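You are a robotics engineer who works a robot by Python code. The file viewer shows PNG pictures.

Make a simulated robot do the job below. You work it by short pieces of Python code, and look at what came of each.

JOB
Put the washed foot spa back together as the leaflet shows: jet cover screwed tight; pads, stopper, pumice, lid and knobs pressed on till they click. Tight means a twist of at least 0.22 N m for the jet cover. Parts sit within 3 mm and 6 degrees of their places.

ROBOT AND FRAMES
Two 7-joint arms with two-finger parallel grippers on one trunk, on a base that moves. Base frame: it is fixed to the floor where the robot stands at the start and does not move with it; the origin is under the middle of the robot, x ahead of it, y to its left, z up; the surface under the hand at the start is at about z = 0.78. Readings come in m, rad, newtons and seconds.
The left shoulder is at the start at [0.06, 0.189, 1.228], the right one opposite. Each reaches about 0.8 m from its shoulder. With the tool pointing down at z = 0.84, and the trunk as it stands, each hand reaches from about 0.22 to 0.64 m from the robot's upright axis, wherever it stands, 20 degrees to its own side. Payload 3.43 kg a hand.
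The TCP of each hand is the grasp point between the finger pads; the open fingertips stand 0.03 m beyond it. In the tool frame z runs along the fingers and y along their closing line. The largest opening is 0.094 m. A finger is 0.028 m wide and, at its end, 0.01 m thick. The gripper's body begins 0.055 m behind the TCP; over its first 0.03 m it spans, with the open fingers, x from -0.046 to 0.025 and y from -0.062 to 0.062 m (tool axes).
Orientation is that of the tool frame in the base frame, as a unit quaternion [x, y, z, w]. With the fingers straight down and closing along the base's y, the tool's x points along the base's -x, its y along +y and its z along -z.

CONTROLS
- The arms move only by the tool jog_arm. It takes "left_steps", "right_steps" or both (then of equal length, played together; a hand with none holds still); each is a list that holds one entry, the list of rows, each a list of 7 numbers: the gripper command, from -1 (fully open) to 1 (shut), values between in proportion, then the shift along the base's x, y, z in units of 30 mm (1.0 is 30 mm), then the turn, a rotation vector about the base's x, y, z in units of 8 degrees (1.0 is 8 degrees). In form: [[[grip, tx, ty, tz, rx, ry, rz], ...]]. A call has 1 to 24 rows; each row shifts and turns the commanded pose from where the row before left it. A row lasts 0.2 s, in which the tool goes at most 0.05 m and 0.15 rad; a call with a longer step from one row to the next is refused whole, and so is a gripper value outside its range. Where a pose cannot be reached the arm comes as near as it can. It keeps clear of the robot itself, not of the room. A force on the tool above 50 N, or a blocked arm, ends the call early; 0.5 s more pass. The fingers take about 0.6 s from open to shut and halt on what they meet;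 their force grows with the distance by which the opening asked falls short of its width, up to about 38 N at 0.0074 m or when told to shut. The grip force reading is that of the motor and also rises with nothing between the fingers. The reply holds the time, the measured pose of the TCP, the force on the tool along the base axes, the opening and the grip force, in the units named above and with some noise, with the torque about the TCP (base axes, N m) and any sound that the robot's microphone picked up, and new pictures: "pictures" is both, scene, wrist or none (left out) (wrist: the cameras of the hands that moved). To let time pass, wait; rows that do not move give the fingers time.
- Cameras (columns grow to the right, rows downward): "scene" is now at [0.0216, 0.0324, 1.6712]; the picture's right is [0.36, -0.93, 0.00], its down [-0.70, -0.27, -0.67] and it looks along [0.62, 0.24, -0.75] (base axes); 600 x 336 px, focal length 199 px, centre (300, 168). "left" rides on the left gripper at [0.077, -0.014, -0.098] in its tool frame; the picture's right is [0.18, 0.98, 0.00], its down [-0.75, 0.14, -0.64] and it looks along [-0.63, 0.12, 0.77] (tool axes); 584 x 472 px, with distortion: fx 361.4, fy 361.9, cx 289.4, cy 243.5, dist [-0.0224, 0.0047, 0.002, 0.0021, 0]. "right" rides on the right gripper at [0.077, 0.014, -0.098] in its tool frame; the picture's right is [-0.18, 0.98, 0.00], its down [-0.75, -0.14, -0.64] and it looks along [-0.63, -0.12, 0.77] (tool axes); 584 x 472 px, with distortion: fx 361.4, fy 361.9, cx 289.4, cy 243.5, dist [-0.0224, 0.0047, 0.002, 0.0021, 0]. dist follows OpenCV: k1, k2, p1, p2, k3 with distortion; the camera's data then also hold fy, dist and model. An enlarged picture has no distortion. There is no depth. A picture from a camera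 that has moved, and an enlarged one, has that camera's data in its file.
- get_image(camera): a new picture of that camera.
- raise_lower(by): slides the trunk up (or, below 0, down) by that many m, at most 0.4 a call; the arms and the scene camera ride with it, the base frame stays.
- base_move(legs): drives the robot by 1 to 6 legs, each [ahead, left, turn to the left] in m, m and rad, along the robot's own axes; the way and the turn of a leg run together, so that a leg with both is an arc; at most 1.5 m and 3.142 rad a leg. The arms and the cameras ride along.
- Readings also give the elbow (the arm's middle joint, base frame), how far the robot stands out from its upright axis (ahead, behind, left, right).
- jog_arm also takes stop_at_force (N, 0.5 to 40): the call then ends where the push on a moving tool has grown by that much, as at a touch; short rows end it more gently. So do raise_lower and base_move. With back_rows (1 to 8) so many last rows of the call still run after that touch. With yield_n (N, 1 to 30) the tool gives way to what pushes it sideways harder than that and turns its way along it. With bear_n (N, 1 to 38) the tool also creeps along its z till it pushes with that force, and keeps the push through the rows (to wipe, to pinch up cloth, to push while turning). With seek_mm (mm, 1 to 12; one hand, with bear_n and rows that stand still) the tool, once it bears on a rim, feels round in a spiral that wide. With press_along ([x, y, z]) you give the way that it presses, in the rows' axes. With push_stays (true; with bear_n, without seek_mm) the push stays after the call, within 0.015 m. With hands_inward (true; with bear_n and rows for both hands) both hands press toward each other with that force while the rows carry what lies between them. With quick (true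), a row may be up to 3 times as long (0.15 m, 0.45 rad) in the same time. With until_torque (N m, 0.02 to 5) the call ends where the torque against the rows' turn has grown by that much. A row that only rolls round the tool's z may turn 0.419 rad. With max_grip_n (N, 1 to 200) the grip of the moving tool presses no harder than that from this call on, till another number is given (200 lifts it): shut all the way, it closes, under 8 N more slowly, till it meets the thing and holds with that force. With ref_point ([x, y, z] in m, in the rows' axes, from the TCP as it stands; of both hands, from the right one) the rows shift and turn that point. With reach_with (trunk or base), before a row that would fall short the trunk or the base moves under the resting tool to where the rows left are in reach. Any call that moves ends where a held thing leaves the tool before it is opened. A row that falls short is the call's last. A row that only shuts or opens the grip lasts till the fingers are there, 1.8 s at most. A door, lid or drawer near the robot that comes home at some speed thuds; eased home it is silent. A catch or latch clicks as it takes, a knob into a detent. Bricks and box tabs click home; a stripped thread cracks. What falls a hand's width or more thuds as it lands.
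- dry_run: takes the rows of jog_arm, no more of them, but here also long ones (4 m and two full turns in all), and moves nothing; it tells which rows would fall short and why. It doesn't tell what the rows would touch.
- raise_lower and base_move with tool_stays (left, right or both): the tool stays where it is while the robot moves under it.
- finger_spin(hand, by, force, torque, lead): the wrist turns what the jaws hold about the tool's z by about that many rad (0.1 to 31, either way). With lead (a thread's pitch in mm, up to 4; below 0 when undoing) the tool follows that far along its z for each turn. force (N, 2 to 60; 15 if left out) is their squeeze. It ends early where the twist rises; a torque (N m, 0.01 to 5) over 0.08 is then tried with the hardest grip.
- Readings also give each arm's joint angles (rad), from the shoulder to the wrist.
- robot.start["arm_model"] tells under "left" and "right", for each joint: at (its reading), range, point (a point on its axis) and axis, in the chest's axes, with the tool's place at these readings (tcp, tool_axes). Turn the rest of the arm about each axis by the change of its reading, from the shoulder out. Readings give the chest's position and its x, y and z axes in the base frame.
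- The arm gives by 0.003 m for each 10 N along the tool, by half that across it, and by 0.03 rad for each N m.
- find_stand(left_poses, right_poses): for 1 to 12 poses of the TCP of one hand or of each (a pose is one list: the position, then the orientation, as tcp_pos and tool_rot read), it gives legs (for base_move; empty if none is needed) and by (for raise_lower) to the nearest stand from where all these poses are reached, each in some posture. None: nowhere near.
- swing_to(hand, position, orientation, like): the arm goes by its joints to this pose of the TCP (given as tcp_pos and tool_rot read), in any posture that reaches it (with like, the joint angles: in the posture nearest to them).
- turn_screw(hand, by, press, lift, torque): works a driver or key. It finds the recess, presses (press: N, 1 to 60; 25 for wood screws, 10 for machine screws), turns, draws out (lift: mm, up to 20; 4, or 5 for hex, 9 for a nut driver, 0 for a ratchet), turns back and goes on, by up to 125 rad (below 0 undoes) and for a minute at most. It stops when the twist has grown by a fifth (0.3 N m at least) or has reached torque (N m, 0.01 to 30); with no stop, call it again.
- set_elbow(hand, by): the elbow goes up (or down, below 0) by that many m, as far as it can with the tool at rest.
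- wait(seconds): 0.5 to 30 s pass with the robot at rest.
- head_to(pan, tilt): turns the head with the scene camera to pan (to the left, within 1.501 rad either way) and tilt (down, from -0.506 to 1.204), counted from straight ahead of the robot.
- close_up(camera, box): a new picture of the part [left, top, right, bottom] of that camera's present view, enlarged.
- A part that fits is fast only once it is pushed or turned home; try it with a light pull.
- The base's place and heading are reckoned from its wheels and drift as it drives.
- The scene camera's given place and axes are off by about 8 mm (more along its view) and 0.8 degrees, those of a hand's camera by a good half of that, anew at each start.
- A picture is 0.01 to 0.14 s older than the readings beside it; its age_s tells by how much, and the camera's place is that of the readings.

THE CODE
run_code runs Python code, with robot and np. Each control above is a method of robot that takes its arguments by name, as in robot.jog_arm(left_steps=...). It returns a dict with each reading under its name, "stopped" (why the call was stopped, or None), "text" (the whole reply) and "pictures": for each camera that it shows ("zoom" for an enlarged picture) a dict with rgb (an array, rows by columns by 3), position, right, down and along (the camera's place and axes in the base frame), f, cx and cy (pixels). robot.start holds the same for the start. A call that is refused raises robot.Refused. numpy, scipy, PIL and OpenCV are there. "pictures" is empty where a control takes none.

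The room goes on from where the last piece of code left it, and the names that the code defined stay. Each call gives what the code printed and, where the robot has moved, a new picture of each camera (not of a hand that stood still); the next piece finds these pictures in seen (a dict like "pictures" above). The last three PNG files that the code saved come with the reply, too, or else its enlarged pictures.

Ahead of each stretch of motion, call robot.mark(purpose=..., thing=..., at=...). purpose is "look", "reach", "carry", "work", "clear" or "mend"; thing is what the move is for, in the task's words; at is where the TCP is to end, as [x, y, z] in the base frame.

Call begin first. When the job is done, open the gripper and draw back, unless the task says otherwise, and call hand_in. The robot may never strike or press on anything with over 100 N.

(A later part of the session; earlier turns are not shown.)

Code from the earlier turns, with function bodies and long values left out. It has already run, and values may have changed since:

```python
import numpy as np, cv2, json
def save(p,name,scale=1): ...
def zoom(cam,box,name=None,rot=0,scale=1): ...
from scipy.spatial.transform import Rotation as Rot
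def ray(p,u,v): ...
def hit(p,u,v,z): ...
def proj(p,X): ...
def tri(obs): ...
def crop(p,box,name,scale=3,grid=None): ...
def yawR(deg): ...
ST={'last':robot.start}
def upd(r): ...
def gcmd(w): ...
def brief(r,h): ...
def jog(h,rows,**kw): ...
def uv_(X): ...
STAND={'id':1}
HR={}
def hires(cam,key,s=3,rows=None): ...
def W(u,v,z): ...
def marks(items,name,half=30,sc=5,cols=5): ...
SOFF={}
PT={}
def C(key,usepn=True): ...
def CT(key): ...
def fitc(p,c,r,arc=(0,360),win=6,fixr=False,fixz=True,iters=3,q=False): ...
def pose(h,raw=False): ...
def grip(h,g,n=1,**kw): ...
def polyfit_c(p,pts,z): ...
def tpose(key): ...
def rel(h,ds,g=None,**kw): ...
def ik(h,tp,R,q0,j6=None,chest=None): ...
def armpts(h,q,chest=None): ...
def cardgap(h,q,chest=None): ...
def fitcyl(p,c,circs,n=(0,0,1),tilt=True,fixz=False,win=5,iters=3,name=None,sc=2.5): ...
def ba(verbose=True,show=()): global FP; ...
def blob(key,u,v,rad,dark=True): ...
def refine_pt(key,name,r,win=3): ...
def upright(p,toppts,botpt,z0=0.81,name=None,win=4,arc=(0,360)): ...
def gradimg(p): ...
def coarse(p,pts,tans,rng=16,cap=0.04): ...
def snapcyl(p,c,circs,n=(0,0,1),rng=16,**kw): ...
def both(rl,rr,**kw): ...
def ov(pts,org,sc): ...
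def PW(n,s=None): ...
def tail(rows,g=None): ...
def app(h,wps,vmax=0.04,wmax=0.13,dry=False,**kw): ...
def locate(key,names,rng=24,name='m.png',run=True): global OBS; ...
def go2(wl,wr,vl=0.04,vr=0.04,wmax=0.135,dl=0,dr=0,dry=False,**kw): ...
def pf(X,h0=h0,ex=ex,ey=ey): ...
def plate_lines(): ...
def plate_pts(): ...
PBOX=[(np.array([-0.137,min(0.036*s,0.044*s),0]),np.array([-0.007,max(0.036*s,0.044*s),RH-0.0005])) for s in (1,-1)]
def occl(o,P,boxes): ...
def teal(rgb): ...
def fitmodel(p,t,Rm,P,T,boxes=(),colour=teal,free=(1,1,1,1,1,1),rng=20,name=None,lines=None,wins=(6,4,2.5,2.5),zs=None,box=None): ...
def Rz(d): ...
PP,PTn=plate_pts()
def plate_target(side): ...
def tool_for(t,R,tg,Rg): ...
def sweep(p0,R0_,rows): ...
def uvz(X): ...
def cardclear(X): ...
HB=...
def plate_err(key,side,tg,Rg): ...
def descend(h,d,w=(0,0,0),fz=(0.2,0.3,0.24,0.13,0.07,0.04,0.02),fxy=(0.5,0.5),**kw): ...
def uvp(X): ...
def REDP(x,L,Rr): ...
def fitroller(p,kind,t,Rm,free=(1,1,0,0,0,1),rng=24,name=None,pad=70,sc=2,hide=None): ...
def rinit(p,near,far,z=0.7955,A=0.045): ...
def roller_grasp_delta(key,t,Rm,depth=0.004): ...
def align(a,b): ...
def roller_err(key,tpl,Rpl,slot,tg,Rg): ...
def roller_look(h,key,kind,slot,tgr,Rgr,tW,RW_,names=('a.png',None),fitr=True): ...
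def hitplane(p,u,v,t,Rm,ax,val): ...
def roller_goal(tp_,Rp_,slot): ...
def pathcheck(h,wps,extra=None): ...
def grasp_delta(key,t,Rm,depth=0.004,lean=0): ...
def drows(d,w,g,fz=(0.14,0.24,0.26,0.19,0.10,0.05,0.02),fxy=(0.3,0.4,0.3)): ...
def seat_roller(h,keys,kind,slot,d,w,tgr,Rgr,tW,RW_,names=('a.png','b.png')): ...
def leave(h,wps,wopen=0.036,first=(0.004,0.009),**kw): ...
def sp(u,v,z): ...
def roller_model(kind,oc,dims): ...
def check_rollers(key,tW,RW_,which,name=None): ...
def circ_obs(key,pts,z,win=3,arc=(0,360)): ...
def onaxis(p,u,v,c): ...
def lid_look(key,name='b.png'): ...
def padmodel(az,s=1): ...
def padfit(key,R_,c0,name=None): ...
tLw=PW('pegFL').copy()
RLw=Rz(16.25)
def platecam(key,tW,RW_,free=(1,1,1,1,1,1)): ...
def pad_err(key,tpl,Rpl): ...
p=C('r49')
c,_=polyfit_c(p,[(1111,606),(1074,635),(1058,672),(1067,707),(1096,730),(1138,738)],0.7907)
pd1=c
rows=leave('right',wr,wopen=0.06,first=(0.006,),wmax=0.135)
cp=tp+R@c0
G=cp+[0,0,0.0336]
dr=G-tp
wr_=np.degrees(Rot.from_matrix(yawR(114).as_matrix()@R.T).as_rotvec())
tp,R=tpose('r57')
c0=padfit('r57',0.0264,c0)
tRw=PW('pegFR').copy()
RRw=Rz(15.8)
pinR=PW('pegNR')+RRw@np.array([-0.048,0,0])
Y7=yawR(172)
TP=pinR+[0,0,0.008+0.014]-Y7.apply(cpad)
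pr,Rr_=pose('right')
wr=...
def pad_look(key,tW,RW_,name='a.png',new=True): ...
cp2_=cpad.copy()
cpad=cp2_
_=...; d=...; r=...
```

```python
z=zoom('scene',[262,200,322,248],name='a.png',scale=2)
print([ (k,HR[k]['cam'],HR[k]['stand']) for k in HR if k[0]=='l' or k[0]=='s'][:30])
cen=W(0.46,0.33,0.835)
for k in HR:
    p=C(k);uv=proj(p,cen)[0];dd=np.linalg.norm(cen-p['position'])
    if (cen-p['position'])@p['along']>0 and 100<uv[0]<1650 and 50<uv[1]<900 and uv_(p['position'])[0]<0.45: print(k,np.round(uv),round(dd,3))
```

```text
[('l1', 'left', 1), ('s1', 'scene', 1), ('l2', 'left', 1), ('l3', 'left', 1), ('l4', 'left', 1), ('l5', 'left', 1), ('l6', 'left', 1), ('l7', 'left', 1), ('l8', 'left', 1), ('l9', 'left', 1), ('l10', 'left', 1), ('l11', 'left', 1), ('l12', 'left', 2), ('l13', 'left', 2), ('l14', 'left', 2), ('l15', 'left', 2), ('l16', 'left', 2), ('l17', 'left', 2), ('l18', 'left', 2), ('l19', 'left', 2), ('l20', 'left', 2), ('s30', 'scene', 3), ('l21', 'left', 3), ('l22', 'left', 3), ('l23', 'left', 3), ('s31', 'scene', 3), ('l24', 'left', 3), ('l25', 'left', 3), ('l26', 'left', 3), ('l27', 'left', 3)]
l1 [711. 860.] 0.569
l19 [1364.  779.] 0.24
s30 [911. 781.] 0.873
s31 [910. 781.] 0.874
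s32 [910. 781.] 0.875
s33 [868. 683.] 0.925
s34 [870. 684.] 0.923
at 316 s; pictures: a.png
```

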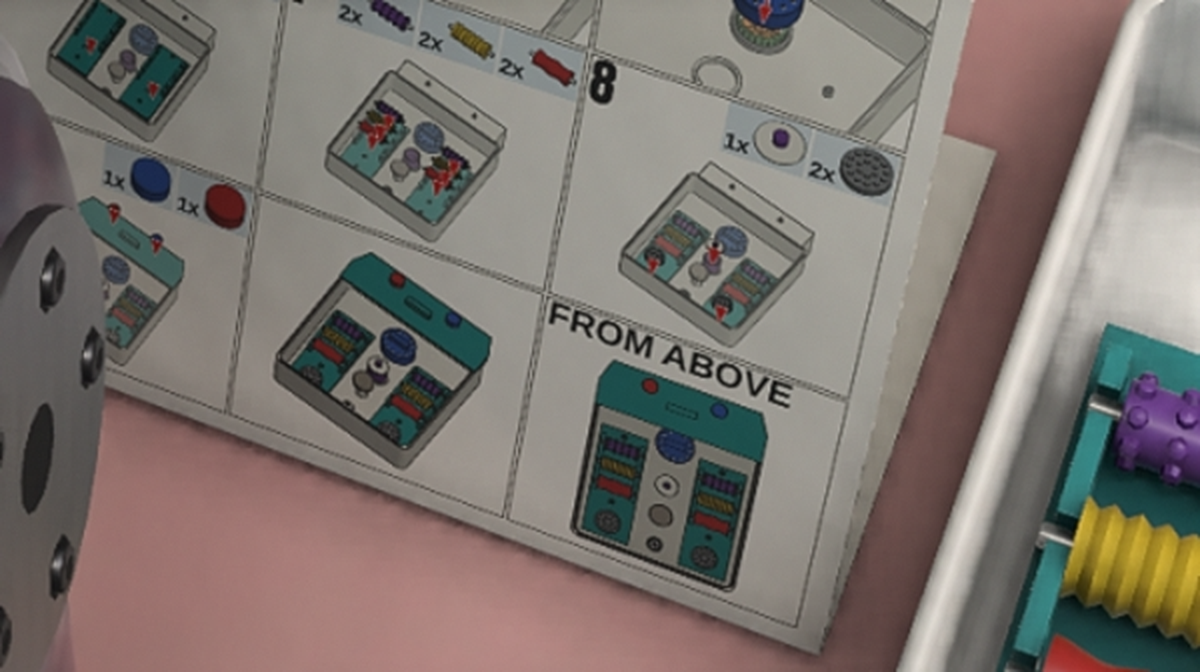

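```python
pts={'hJ':[('l25',1249,597),('l42',152,943)],'hH':[('r36',1528,94),('l38',769,459),('l42',61,696),('l25',1062,984)],
'cJ1':[('l25',1285,183),('l38',972,946)],'cJ2':[('l25',1603,106),('l36',598,256)],'cJ3':[('l36',599,538)],'cH1':[('r36',1149,8),('l38',797,118),('l42',80,513)],'cH2':[('r36',1058,261),('l38',570,64)],'cH3':[('l38',321,124)]}
for n,o in pts.items():
    print(n,[uvp(hit(C(k),u,v,0.785))[:2].tolist() for k,u,v in o], (lambda X:(uvp(X[0]),X[1]))(tri([(C(k),u,v) for k,u,v in o])) if len(o)>1 else '')
crop(HR['l31'],(1150,0,1752,900),'a.png',scale=1);crop(HR['r24'],(0,60,140,220),'b.png',scale=6);crop(HR['r24'],(400,780,540,920),'c.png',scale=6)
for k in HR:
    if k[0]=='s': continue
    p=C(k)
    for n,X in (('shL',W(0.675,0.108,0.885)),('shR',W(0.675,-0.032,0.885))):
        uv=proj(p,X)[0]
        if (X-p['position'])@p['along']>0 and 20<uv[0]<1730 and 20<uv[1]<880: print(k,n,np.round(uv),round(np.linalg.norm(X-p['position']),3))
```

```text
hJ [[0.7871, 0.4814], [0.7875, 0.4829]] (array([0.7868, 0.4818, 0.7858]), [0.0001, 0.0001])
hH [[0.7863, 0.3426], [0.7857, 0.3429], [0.7884, 0.3431], [0.7872, 0.34]] (array([0.7862, 0.3418, 0.7867]), [0.0002, 0.0009, 0.0009, 0.0003])
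cJ1 [[0.7593, 0.5618], [0.7574, 0.5615]] (array([0.7582, 0.5617, 0.7853]), [0.0009, 0.0009])
cJ2 [[0.8058, 0.5823], [0.8043, 0.5825]] (array([0.8032, 0.5829, 0.789 ]), [0.0004, 0.0004])
cJ3 [[0.8637, 0.5826]] 
cH1 [[0.7601, 0.2628], [0.7592, 0.2634], [0.7618, 0.2633]] (array([0.7596, 0.2623, 0.7874]), [0.0002, 0.001, 0.0008])
cH2 [[0.8069, 0.2435], [0.8058, 0.2439]] (array([0.8028, 0.2423, 0.797 ]), [0.0005, 0.0005])
cH3 [[0.8655, 0.2445]] 
r1 shL [1238.  565.] 0.337
r1 shR [769. 633.] 0.334
l11 shL [1589.  277.] 0.241
l11 shR [1262.  832.] 0.297
r24 shL [ 41. 140.] 0.204
r24 shR [473. 839.] 0.254
l42 shL [40. 63.] 0.25
at 316 s; pictures: a.png, b.png, c.png
```

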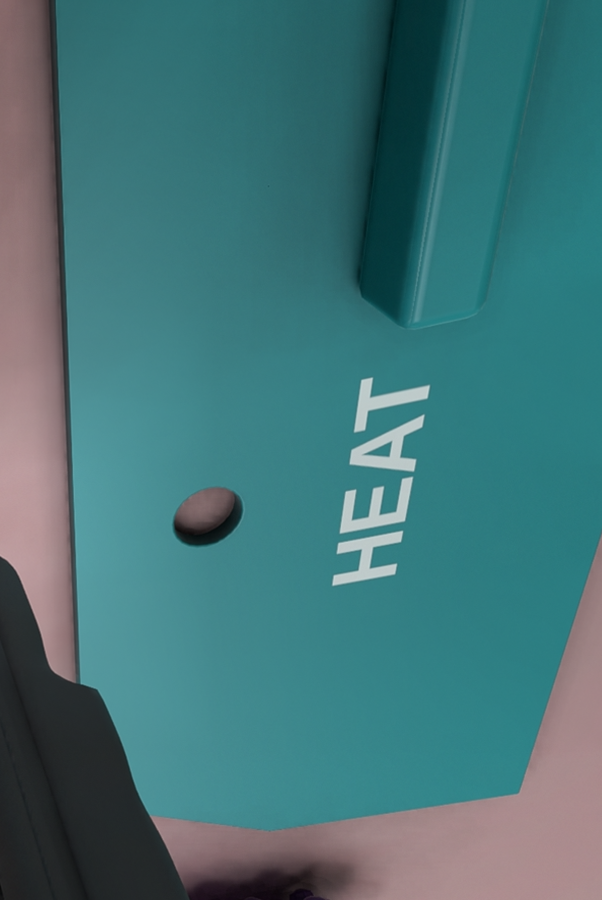

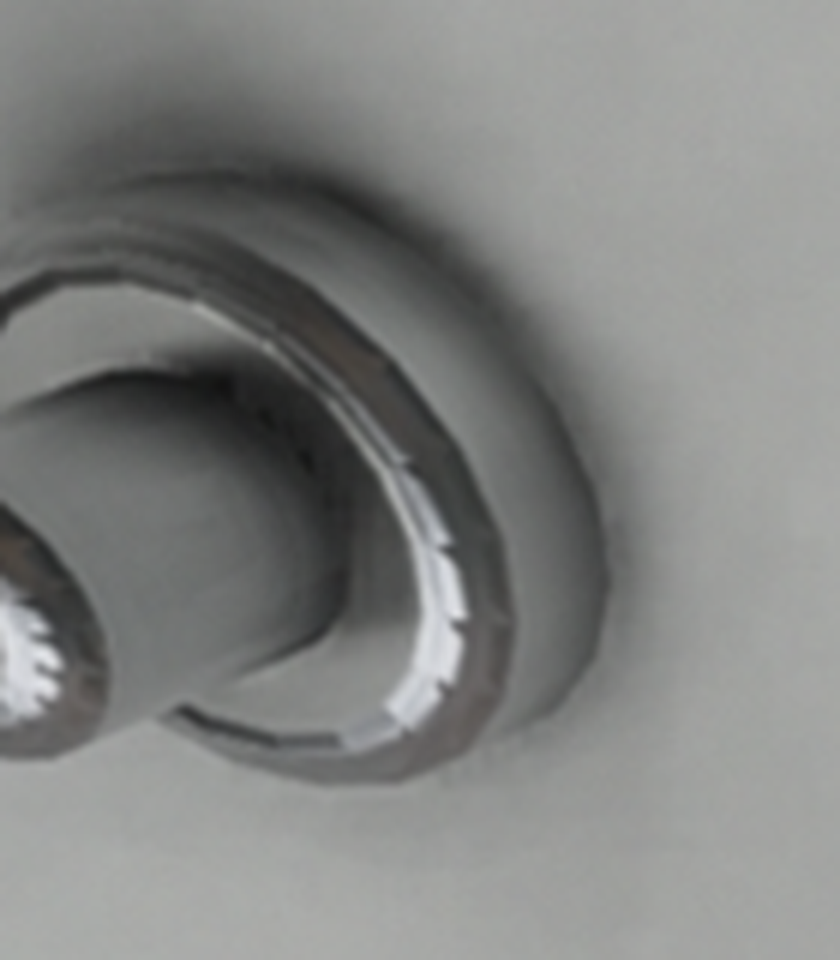

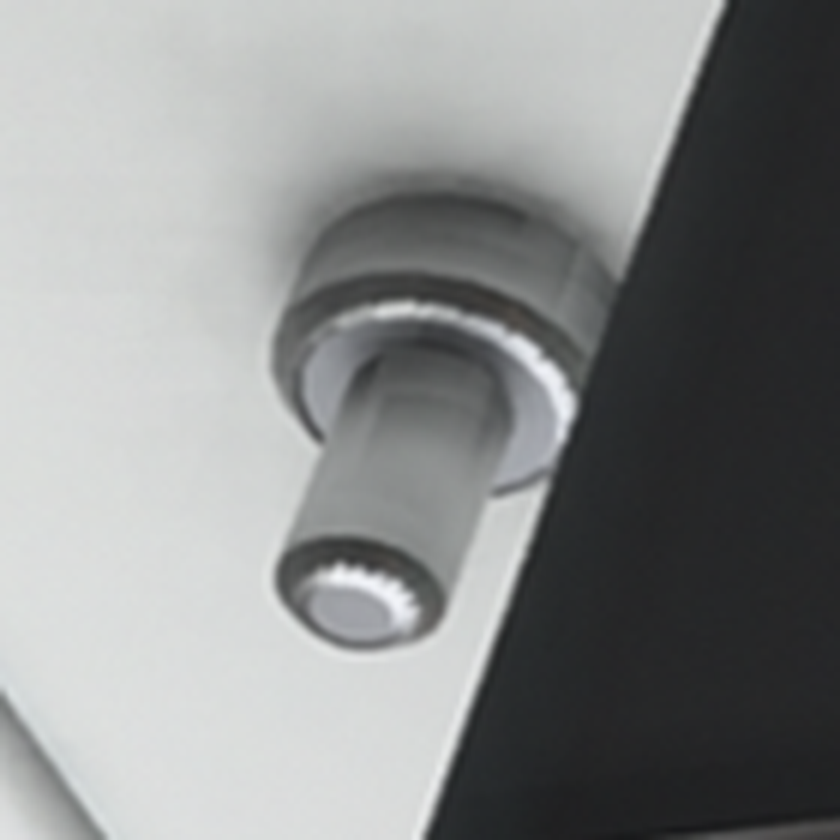

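```python
ZP=0.786
for k,u,v in (('r36',1528,94),('l31',1358,516),('l25',1249,597),('l38',769,459)):
    p=C(k);c,r_=fitc(p,hit(p,u,v,ZP),0.007,win=5);print(k,uvp(c))
p=C('l31');print('handle base corner',uvp(hit(p,1510,293,ZP)),uvp(hit(p,1544,0,ZP)))
b=hit(p,1510,293,ZP)
for z in (0.798,0.802,0.806,0.81): print(z,uvp(hit(p,1562,329,z)),uvp(hit(p,1636,312,z)),uvp(hit(p,1697,0,z)))
crop(HR['l42'],(0,640,240,1000),'a.png',scale=3);crop(HR['l25'],(1200,700,1400,900),'b.png',scale=3)
p=C('r24');sh=PW('shR',3)
for nm,uv in (('collar foot',(400+450/6,780+190/6)),('collar shoulder',(400+425/6,780+272/6)),('collar left',(400+270/6,780+370/6)),('shaft left',(400+276/6,780+580/6)),('shaft right',(400+446/6,780+605/6))):
    o,dd=ray(p,*uv);s_=np.linspace(0.2,0.3,1001);X=o+s_[:,None]*dd;rr_=np.linalg.norm(X[:,:2]-sh[:2],axis=1)
    print(nm,'min r %.4f at z %.4f'%(rr_.min(),X[rr_.argmin(),2]),[(z,round(float(np.linalg.norm(hit(p,*uv,z)[:2]-sh[:2])),4)) for z in (0.878,0.880,0.883,0.885)])
for k in ('l11','r1'):
    pass
marks([('l11','shL',1618.6,297.2),('l11','shR',1275,872),('r1','shL',1250,585),('r1','shR',765.5,654),('l42','shL',4,73)],'m.png',half=36,sc=4,cols=5)
```

```text
circle [0.6605 0.5467 0.786 ] r 0.0068 n 72 inl 1.00 px [1527.7   94.5]
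r36 [0.7862 0.3421 0.786 ]
circle [0.6611 0.548  0.786 ] r 0.0069 n 72 inl 1.00 px [1357.2  516.8]
l31 [0.7872 0.3432 0.786 ]
circle [0.622  0.6812 0.786 ] r 0.0069 n 72 inl 1.00 px [1249.1  596.9]
l25 [0.7866 0.482  0.786 ]
circle [0.6598 0.5471 0.786 ] r 0.0068 n 72 inl 1.00 px [768.8 459.9]
l38 [0.7856 0.3427 0.786 ]
handle base corner [0.8114 0.3839 0.786 ] [0.8104 0.4292 0.786 ]
0.798 [0.8153 0.3808 0.798 ] [0.827  0.3811 0.798 ] [0.8261 0.4268 0.798 ]
0.802 [0.8132 0.3828 0.802 ] [0.8246 0.383  0.802 ] [0.8237 0.4278 0.802 ]
0.806 [0.8111 0.3848 0.806 ] [0.8223 0.385  0.806 ] [0.8214 0.4288 0.806 ]
0.81 [0.809  0.3868 0.81  ] [0.8199 0.387  0.81  ] [0.8191 0.4298 0.81  ]
collar foot min r 0.0023 at z 0.8775 [(0.878, 0.0023), (0.88, 0.0036), (0.883, 0.0065), (0.885, 0.0086)]
collar shoulder min r 0.0020 at z 0.8817 [(0.878, 0.0047), (0.88, 0.0028), (0.883, 0.0025), (0.885, 0.0042)]
collar left min r 0.0058 at z 0.8884 [(0.878, 0.0136), (0.88, 0.0115), (0.883, 0.0086), (0.885, 0.007)]
shaft left min r 0.0029 at z 0.8972 [(0.878, 0.0241), (0.88, 0.0217), (0.883, 0.018), (0.885, 0.0155)]
shaft right min r 0.0027 at z 0.8961 [(0.878, 0.0226), (0.88, 0.0202), (0.883, 0.0165), (0.885, 0.0141)]
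at 316 s; pictures: a.png, b.png, m.png
```

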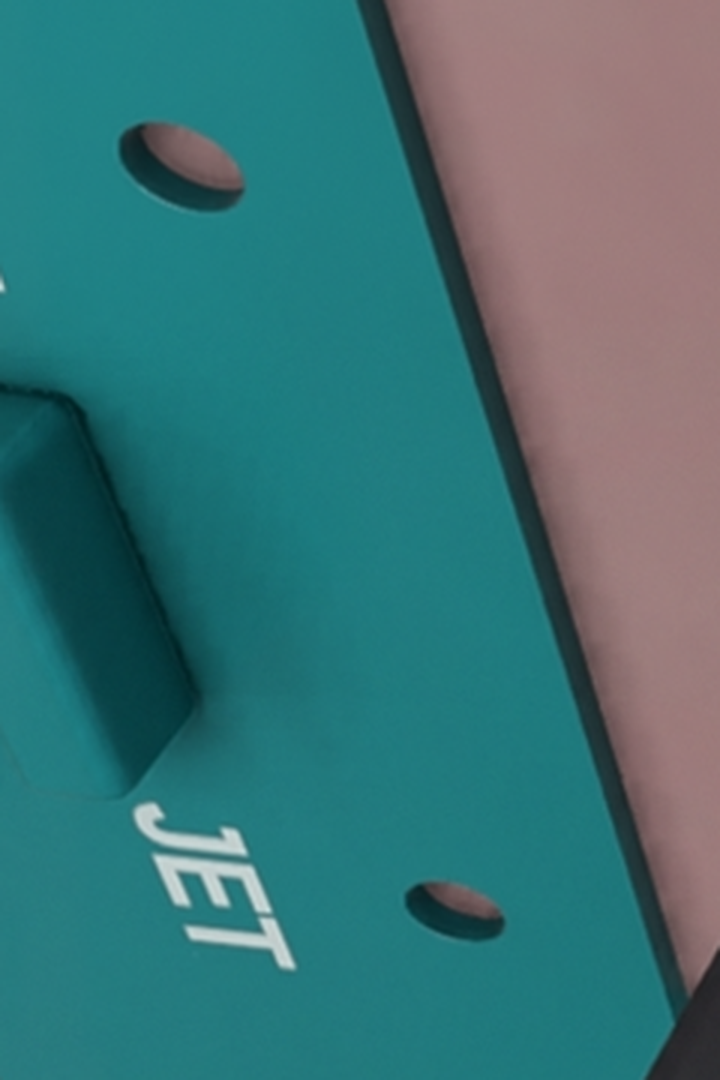

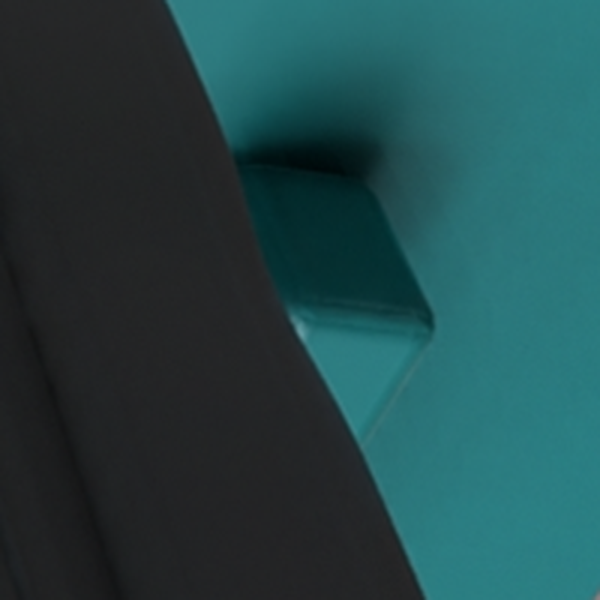

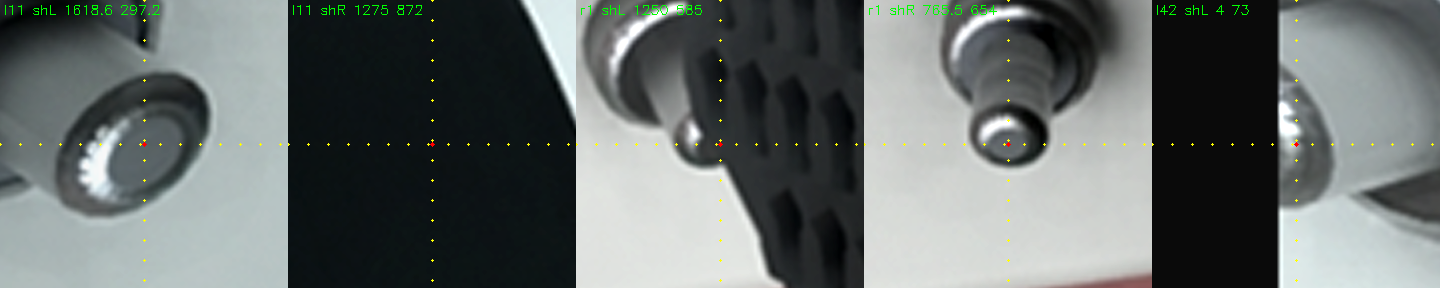

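```python
crop(HR['r41'],(760,640,940,850),'a.png',scale=5);crop(HR['r24'],(730,460,910,640),'b.png',scale=5)
# knob top centres
def topc(key,pts,z):
    p=C(key);c,r_=polyfit_c(p,pts,z);return c,r_
p=C('r24')
for z in (0.792,0.796,0.80):
    c,r_=topc('r24',[(763,565),(820,615),(877,565),(785,604),(856,603)],z);print('red',z,uvp(c),r_,'foot r',np.linalg.norm((hit(p,819,486,0.780)-c)[:2]))
p=C('r41')
for z in (0.792,0.796,0.80):
    c,r_=topc('r41',[(783,765),(850,817),(915,762),(805,802),(895,801)],z);print('blue',z,uvp(c),r_,'foot r',np.linalg.norm((hit(p,849,673,0.7795)-c)[:2]))
p=C('r24')
print('housing foot',[uvp(hit(p,*uv,0.780)) for uv in ((450,5),(555,300),(640,520))])
for z in (0.878,0.8825): print('housing top edge',z,[uvp(hit(p,*uv,z)) for uv in ((190,5),(400,440),(545,725))])
print(PT['seam'],uvp(PT['seam']),PT['seamb'],uvp(PT['seamb']))
```

```text
red 0.792 [ 0.7493 -0.0347  0.792 ] 0.01580348545451014 foot r 0.018578654090668095
red 0.796 [ 0.7499 -0.0323  0.796 ] 0.015559691497574487 foot r 0.01611356313214797
red 0.8 [ 0.7506 -0.0299  0.8   ] 0.015315897540618788 foot r 0.013652008370002416
blue 0.792 [ 0.6539 -0.4146  0.792 ] 0.015726636846133017 foot r 0.019252647884445695
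blue 0.796 [ 0.6538 -0.411   0.796 ] 0.015399053181675906 foot r 0.01562371980984115
blue 0.8 [ 0.6538 -0.4073  0.8   ] 0.015071469517199112 foot r 0.011995322828597582
housing foot [array([0.7016, 0.1065, 0.78  ]), array([0.7004, 0.0451, 0.78  ]), array([ 0.7011, -0.0169,  0.78  ])]
housing top edge 0.878 [array([0.7005, 0.118 , 0.878 ]), array([0.6991, 0.055 , 0.878 ]), array([ 0.6992, -0.0096,  0.878 ])]
housing top edge 0.8825 [array([0.7029, 0.1181, 0.8825]), array([0.7015, 0.0567, 0.8825]), array([ 0.7016, -0.0063,  0.8825])]
[0.5701 0.4625 0.7997] [0.676  0.2862 0.7997] [0.5696 0.4636 0.7916] [0.6758 0.2874 0.7916]
at 316 s; pictures: a.png, b.png
```

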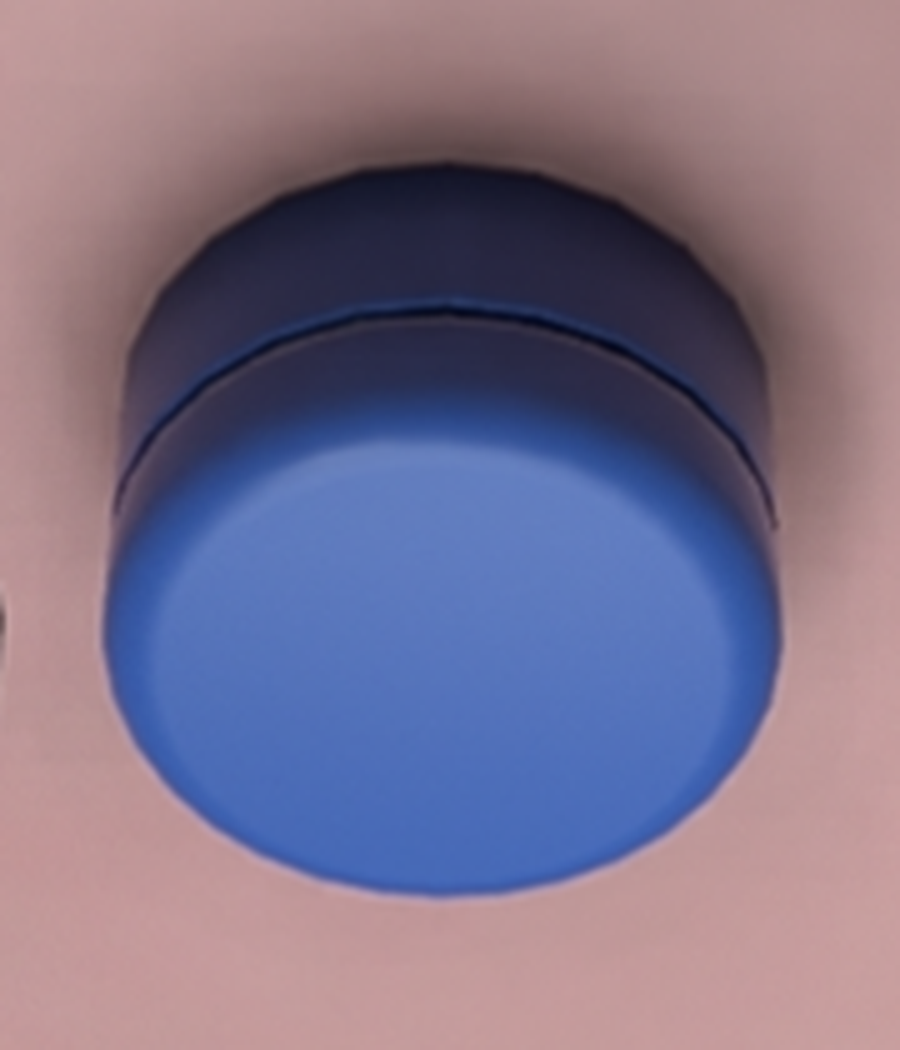

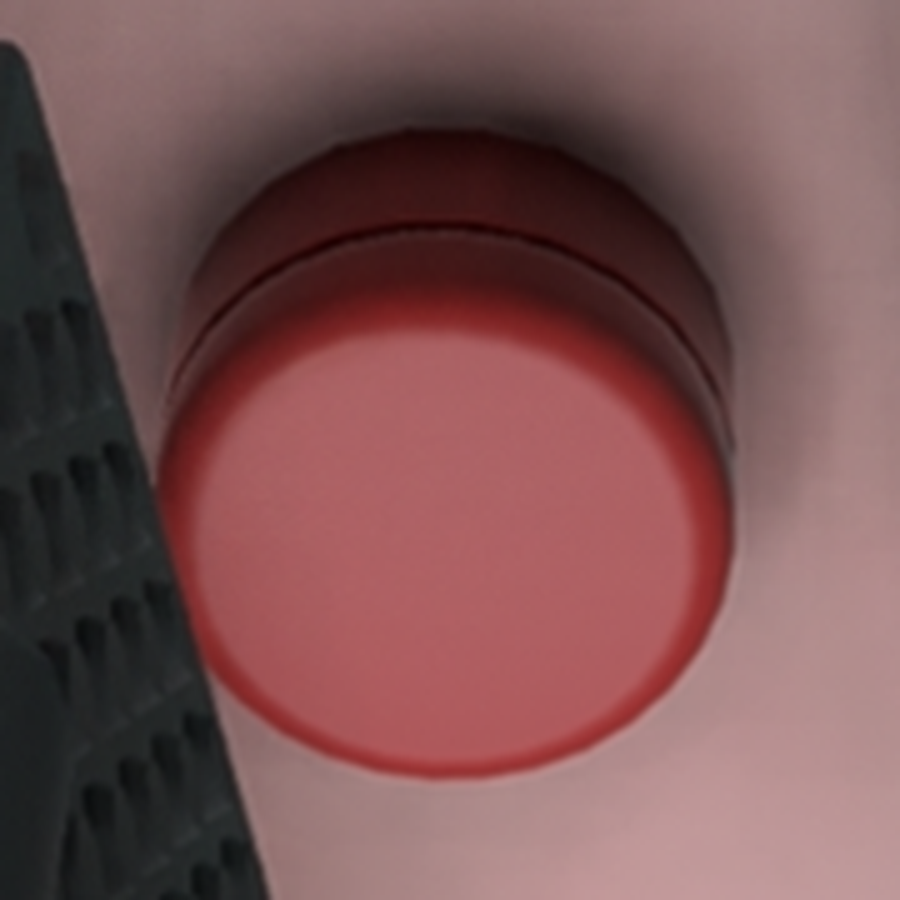

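```python
x0,y0,hd=ST['last']['robot x, y, heading'];SH3=W(0.272,0.07,0)-np.array([x0,y0,0]);print(uvp(SH3))
blue=W(0.6538,-0.411,0.7795);redk=W(0.750,-0.032,0.780)
pr,Rr_=pose('right')
wr=[(pr+[0,0,0.05],Rr_,gcmd(0.06)),(W(0.348,-0.075,0.935),yawR(169),gcmd(0.06)),(W(0.41,-0.22,0.935),yawR(146),gcmd(0.052)),(blue-SH3+[0,0,0.105],yawR(125),gcmd(0.048))]
pl,Rl=pose('left');print(min(cardclear(pl+SH3*s+Rl.apply(np.vstack([HB,[[0,0.03,0.03],[0,-0.03,0.03]]]))) for s in np.linspace(0,1,20)))
robot.mark(purpose='clear',thing='second pad',at=list(map(float,wr[0][0])))
rows=leave('right',wr,wopen=0.06,first=(0.006,),wmax=0.135)
robot.mark(purpose='reach',thing='blue knob (right hand) and teal panel (left hand)',at=list(map(float,blue+[0,0,0.034])))
r=jog('right',rows)
s=hires('scene','s35');crop(s,(880,520,1400,1008),'c.png',scale=2)
leg=Rz(-np.degrees(hd))@SH3;print(leg)
r=upd(robot.base_move(legs=[[float(leg[0]),float(leg[1]),0.0]]));STAND['id']=6;SOFF[6]=SOFF[5].copy();brief(r,'left');brief(r,'right');print(r['robot x, y, heading'])
hires('right','r62');save(HR['r62'],'b.png');hires('left','l44');save(HR['l44'],'a.png')
```

```text
[ 0.1712 -0.0399  0.    ]
0.042815402938019824
[316.3] right p=[0.3423 0.0356 0.8364] ypr=[171.9   0.1  -0. ] F=[-0.2, 0.2, 0.3] T=[0.05, -0.02, 0.0] w=0.0606 ff=0.0 stop=None right joints allow a turn about the tool's z of: [5.585, -0.524]
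[320.8] right p=[ 0.5633 -0.2236  0.884 ] ypr=[125.5  -0.2  -0.2] F=[0.0, 0.8, 0.2] T=[0.01, 0.01, 0.02] w=0.0483 ff=0.0 stop=None right joints allow a turn about the tool's z of: [5.585, -0.349]
[ 0.1703 -0.0434  0.    ]
[323.0] left p=[0.54   0.5335 1.1154] ypr=[106.5   0.2   0.1] F=[0.4, 0.4, 0.9] T=[-0.02, -0.01, 0.0] w=0.0389 ff=0.1 stop=None 
[323.0] right p=[ 0.7358 -0.2155  0.8843] ypr=[125.5  -0.2  -0.2] F=[0.4, 1.2, -0.6] T=[-0.03, -0.02, 0.01] w=0.0483 ff=0.1 stop=None 
[0.2351, 0.1406, 0.295]
at 323 s; pictures: scene, right, left, c.png, b.png, a.png
```

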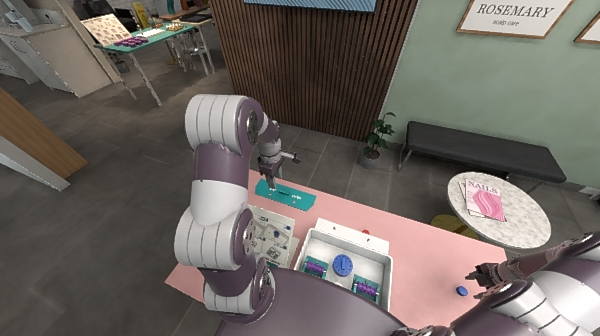

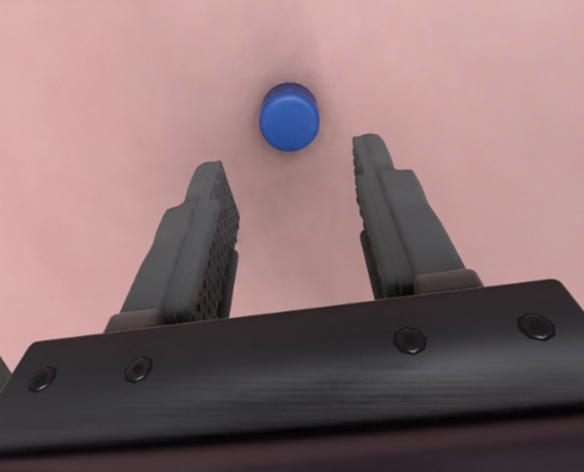

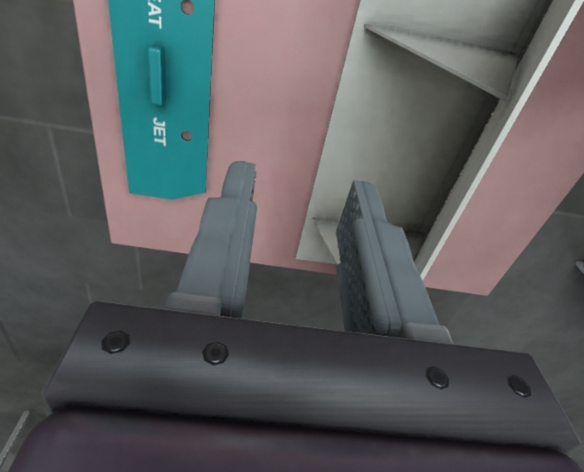

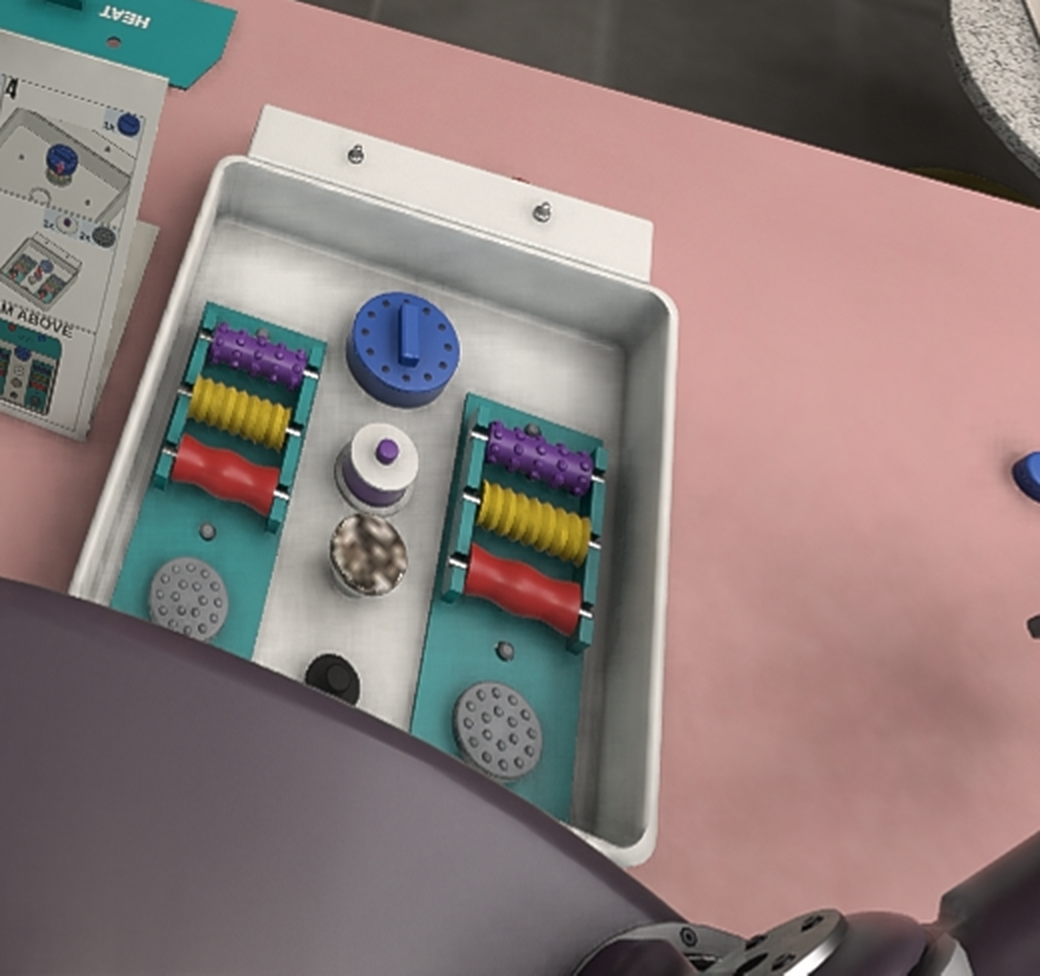

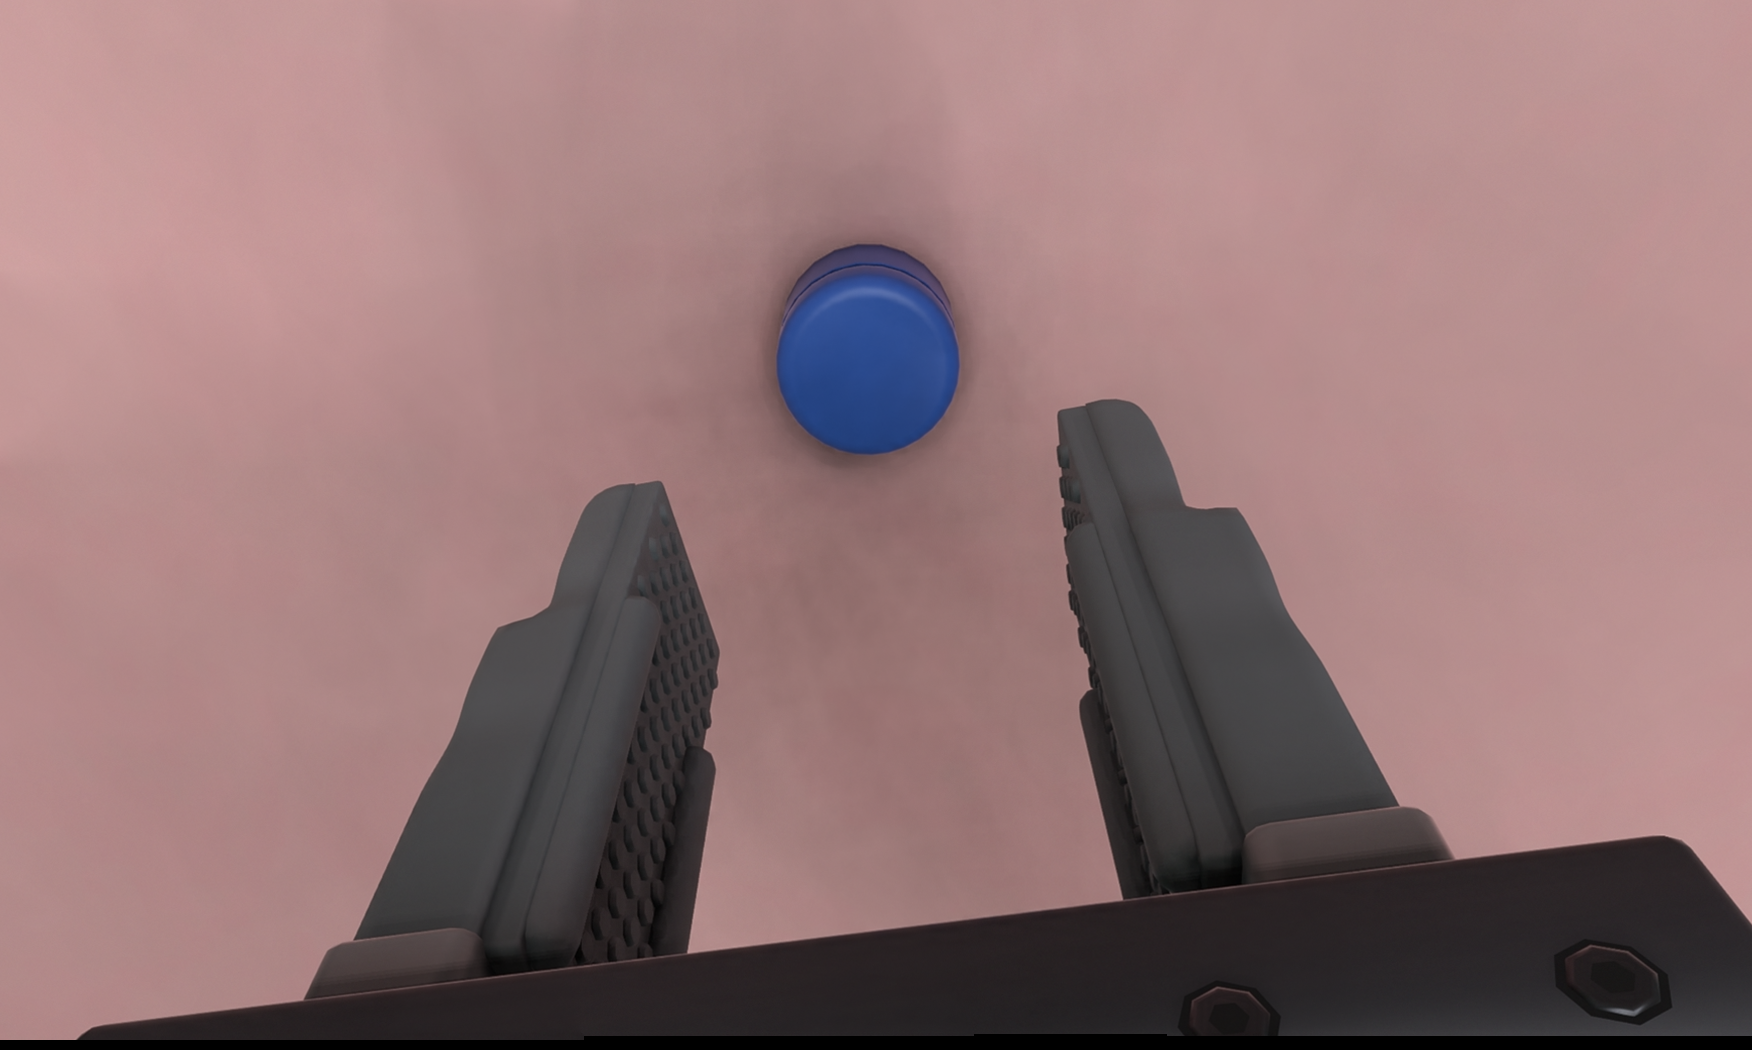

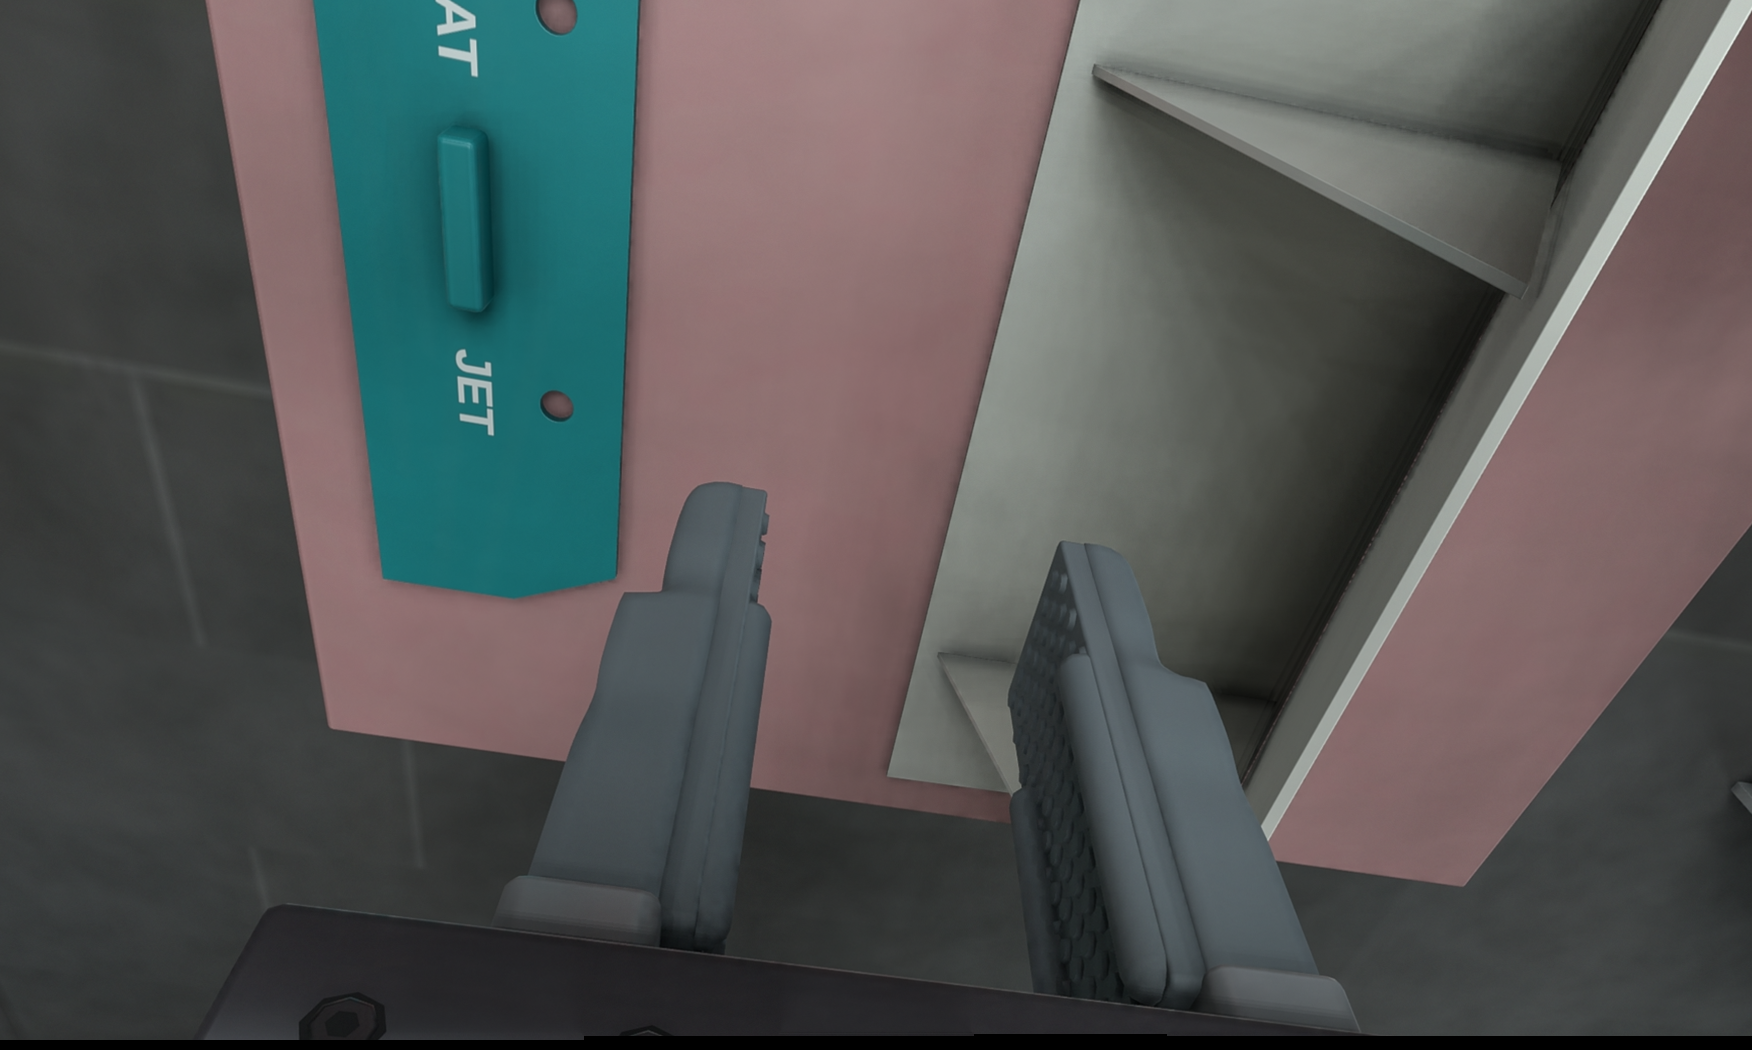

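```python
def panel_pts(xn=-0.078,xc=-0.0187,xf=0.0273,Yh=0.17,Yc=0.15,rh=0.0068):
    P=[];T=[];poly=np.array([(xn,-Yh),(xc,-Yh),(xf,-Yc),(xf,Yc),(xc,Yh),(xn,Yh)])
    for a,b in zip(poly,np.roll(poly,-1,0)):
        L=np.linalg.norm(b-a);n=max(4,int(L/0.006))
        for s in (np.arange(n)+0.5)/n: P.append([*(a+s*(b-a)),0]);T.append([*((b-a)/L),0])
    for y in (-0.07,0.07):
        for an in np.radians(np.arange(0,360,12)): P.append([rh*np.cos(an),y+rh*np.sin(an),0]);T.append([-np.sin(an),np.cos(an),0])
    return np.array(P),np.array(T)
NP,NT=panel_pts()
tN,RN=W(0.7865,0.412,0.786),Rz(196.2)
for k in ('l25','l31','l38','r36','l36'): t_,R_=fitmodel(C(k),tN,RN,NP,NT,free=(1,1,1,0,0,1),rng=14,name='c.png' if k=='l38' else None);print('  ',k,uvp(t_))
tN,RN=fitmodel(C('l44'),tN,RN,NP,NT,free=(1,1,1,0,0,1),rng=20,name='a.png');print(uvp(tN))
p=C('l44');print('handle top',[np.round(RN.T@(hit(p,*uv,tN[2]+0.017)-tN),4) for uv in ((440,145),(486,146),(448,305),(489,309))])
def knobmodel(az,s=1,R_=0.0155): return [(R_,0,(az-55,az+55)),(R_,s*0.010,(az-55,az+55)),(R_-0.0002,s*0.0162,(az+95,az+265))]
p=C('r62');az=np.degrees(np.arctan2(*(p['position']-blue)[1::-1]))
ck,_=snapcyl(p,blue,knobmodel(az),rng=24,tilt=False,fixz=True,name='b.png');print(uvp(ck))
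print(proj(C('l11'),W(0.6751,0.1077,0.8976)))
```

```text
model t [0.6419 0.6142 0.7863] ypr [-163.57    0.      0.  ] n 90 of 146 inl 0.93
   l25 [0.787  0.4122 0.7863]
model t [0.6428 0.614  0.7836] ypr [-163.62    0.      0.  ] n 67 of 90 inl 1.00
   l31 [0.7878 0.4116 0.7836]
model t [0.6402 0.6146 0.7875] ypr [-163.51    0.      0.  ] n 99 of 200 inl 0.79
   l38 [0.7855 0.4129 0.7875]
model t [0.6405 0.6119 0.7893] ypr [-163.58    0.      0.  ] n 53 of 75 inl 0.94
   r36 [0.7851 0.4103 0.7893]
model t [0.6408 0.6143 0.7864] ypr [-163.59    0.      0.  ] n 38 of 40 inl 0.95
   l36 [0.7861 0.4125 0.7864]
model t [0.6366 0.6158 0.7861] ypr [-163.58    0.      0.  ] n 120 of 135 inl 0.82
[0.7824 0.4152 0.7861]
handle top [array([-0.0357,  0.0256,  0.017 ]), array([-0.0201,  0.0282,  0.017 ]), array([-0.0362, -0.0295,  0.017 ]), array([-0.021 , -0.0282,  0.017 ])]
coarse 17 15 0.040
cyl [ 0.738  -0.2127  0.7795] tilt deg [-0.  0.] inl 0.82 55
b.png box [721, 187, 1016, 510] sc 2.50
[ 0.6501 -0.409   0.7795]
[[1626.4456  303.6142]]
at 323 s; pictures: c.png, a.png, b.png
```

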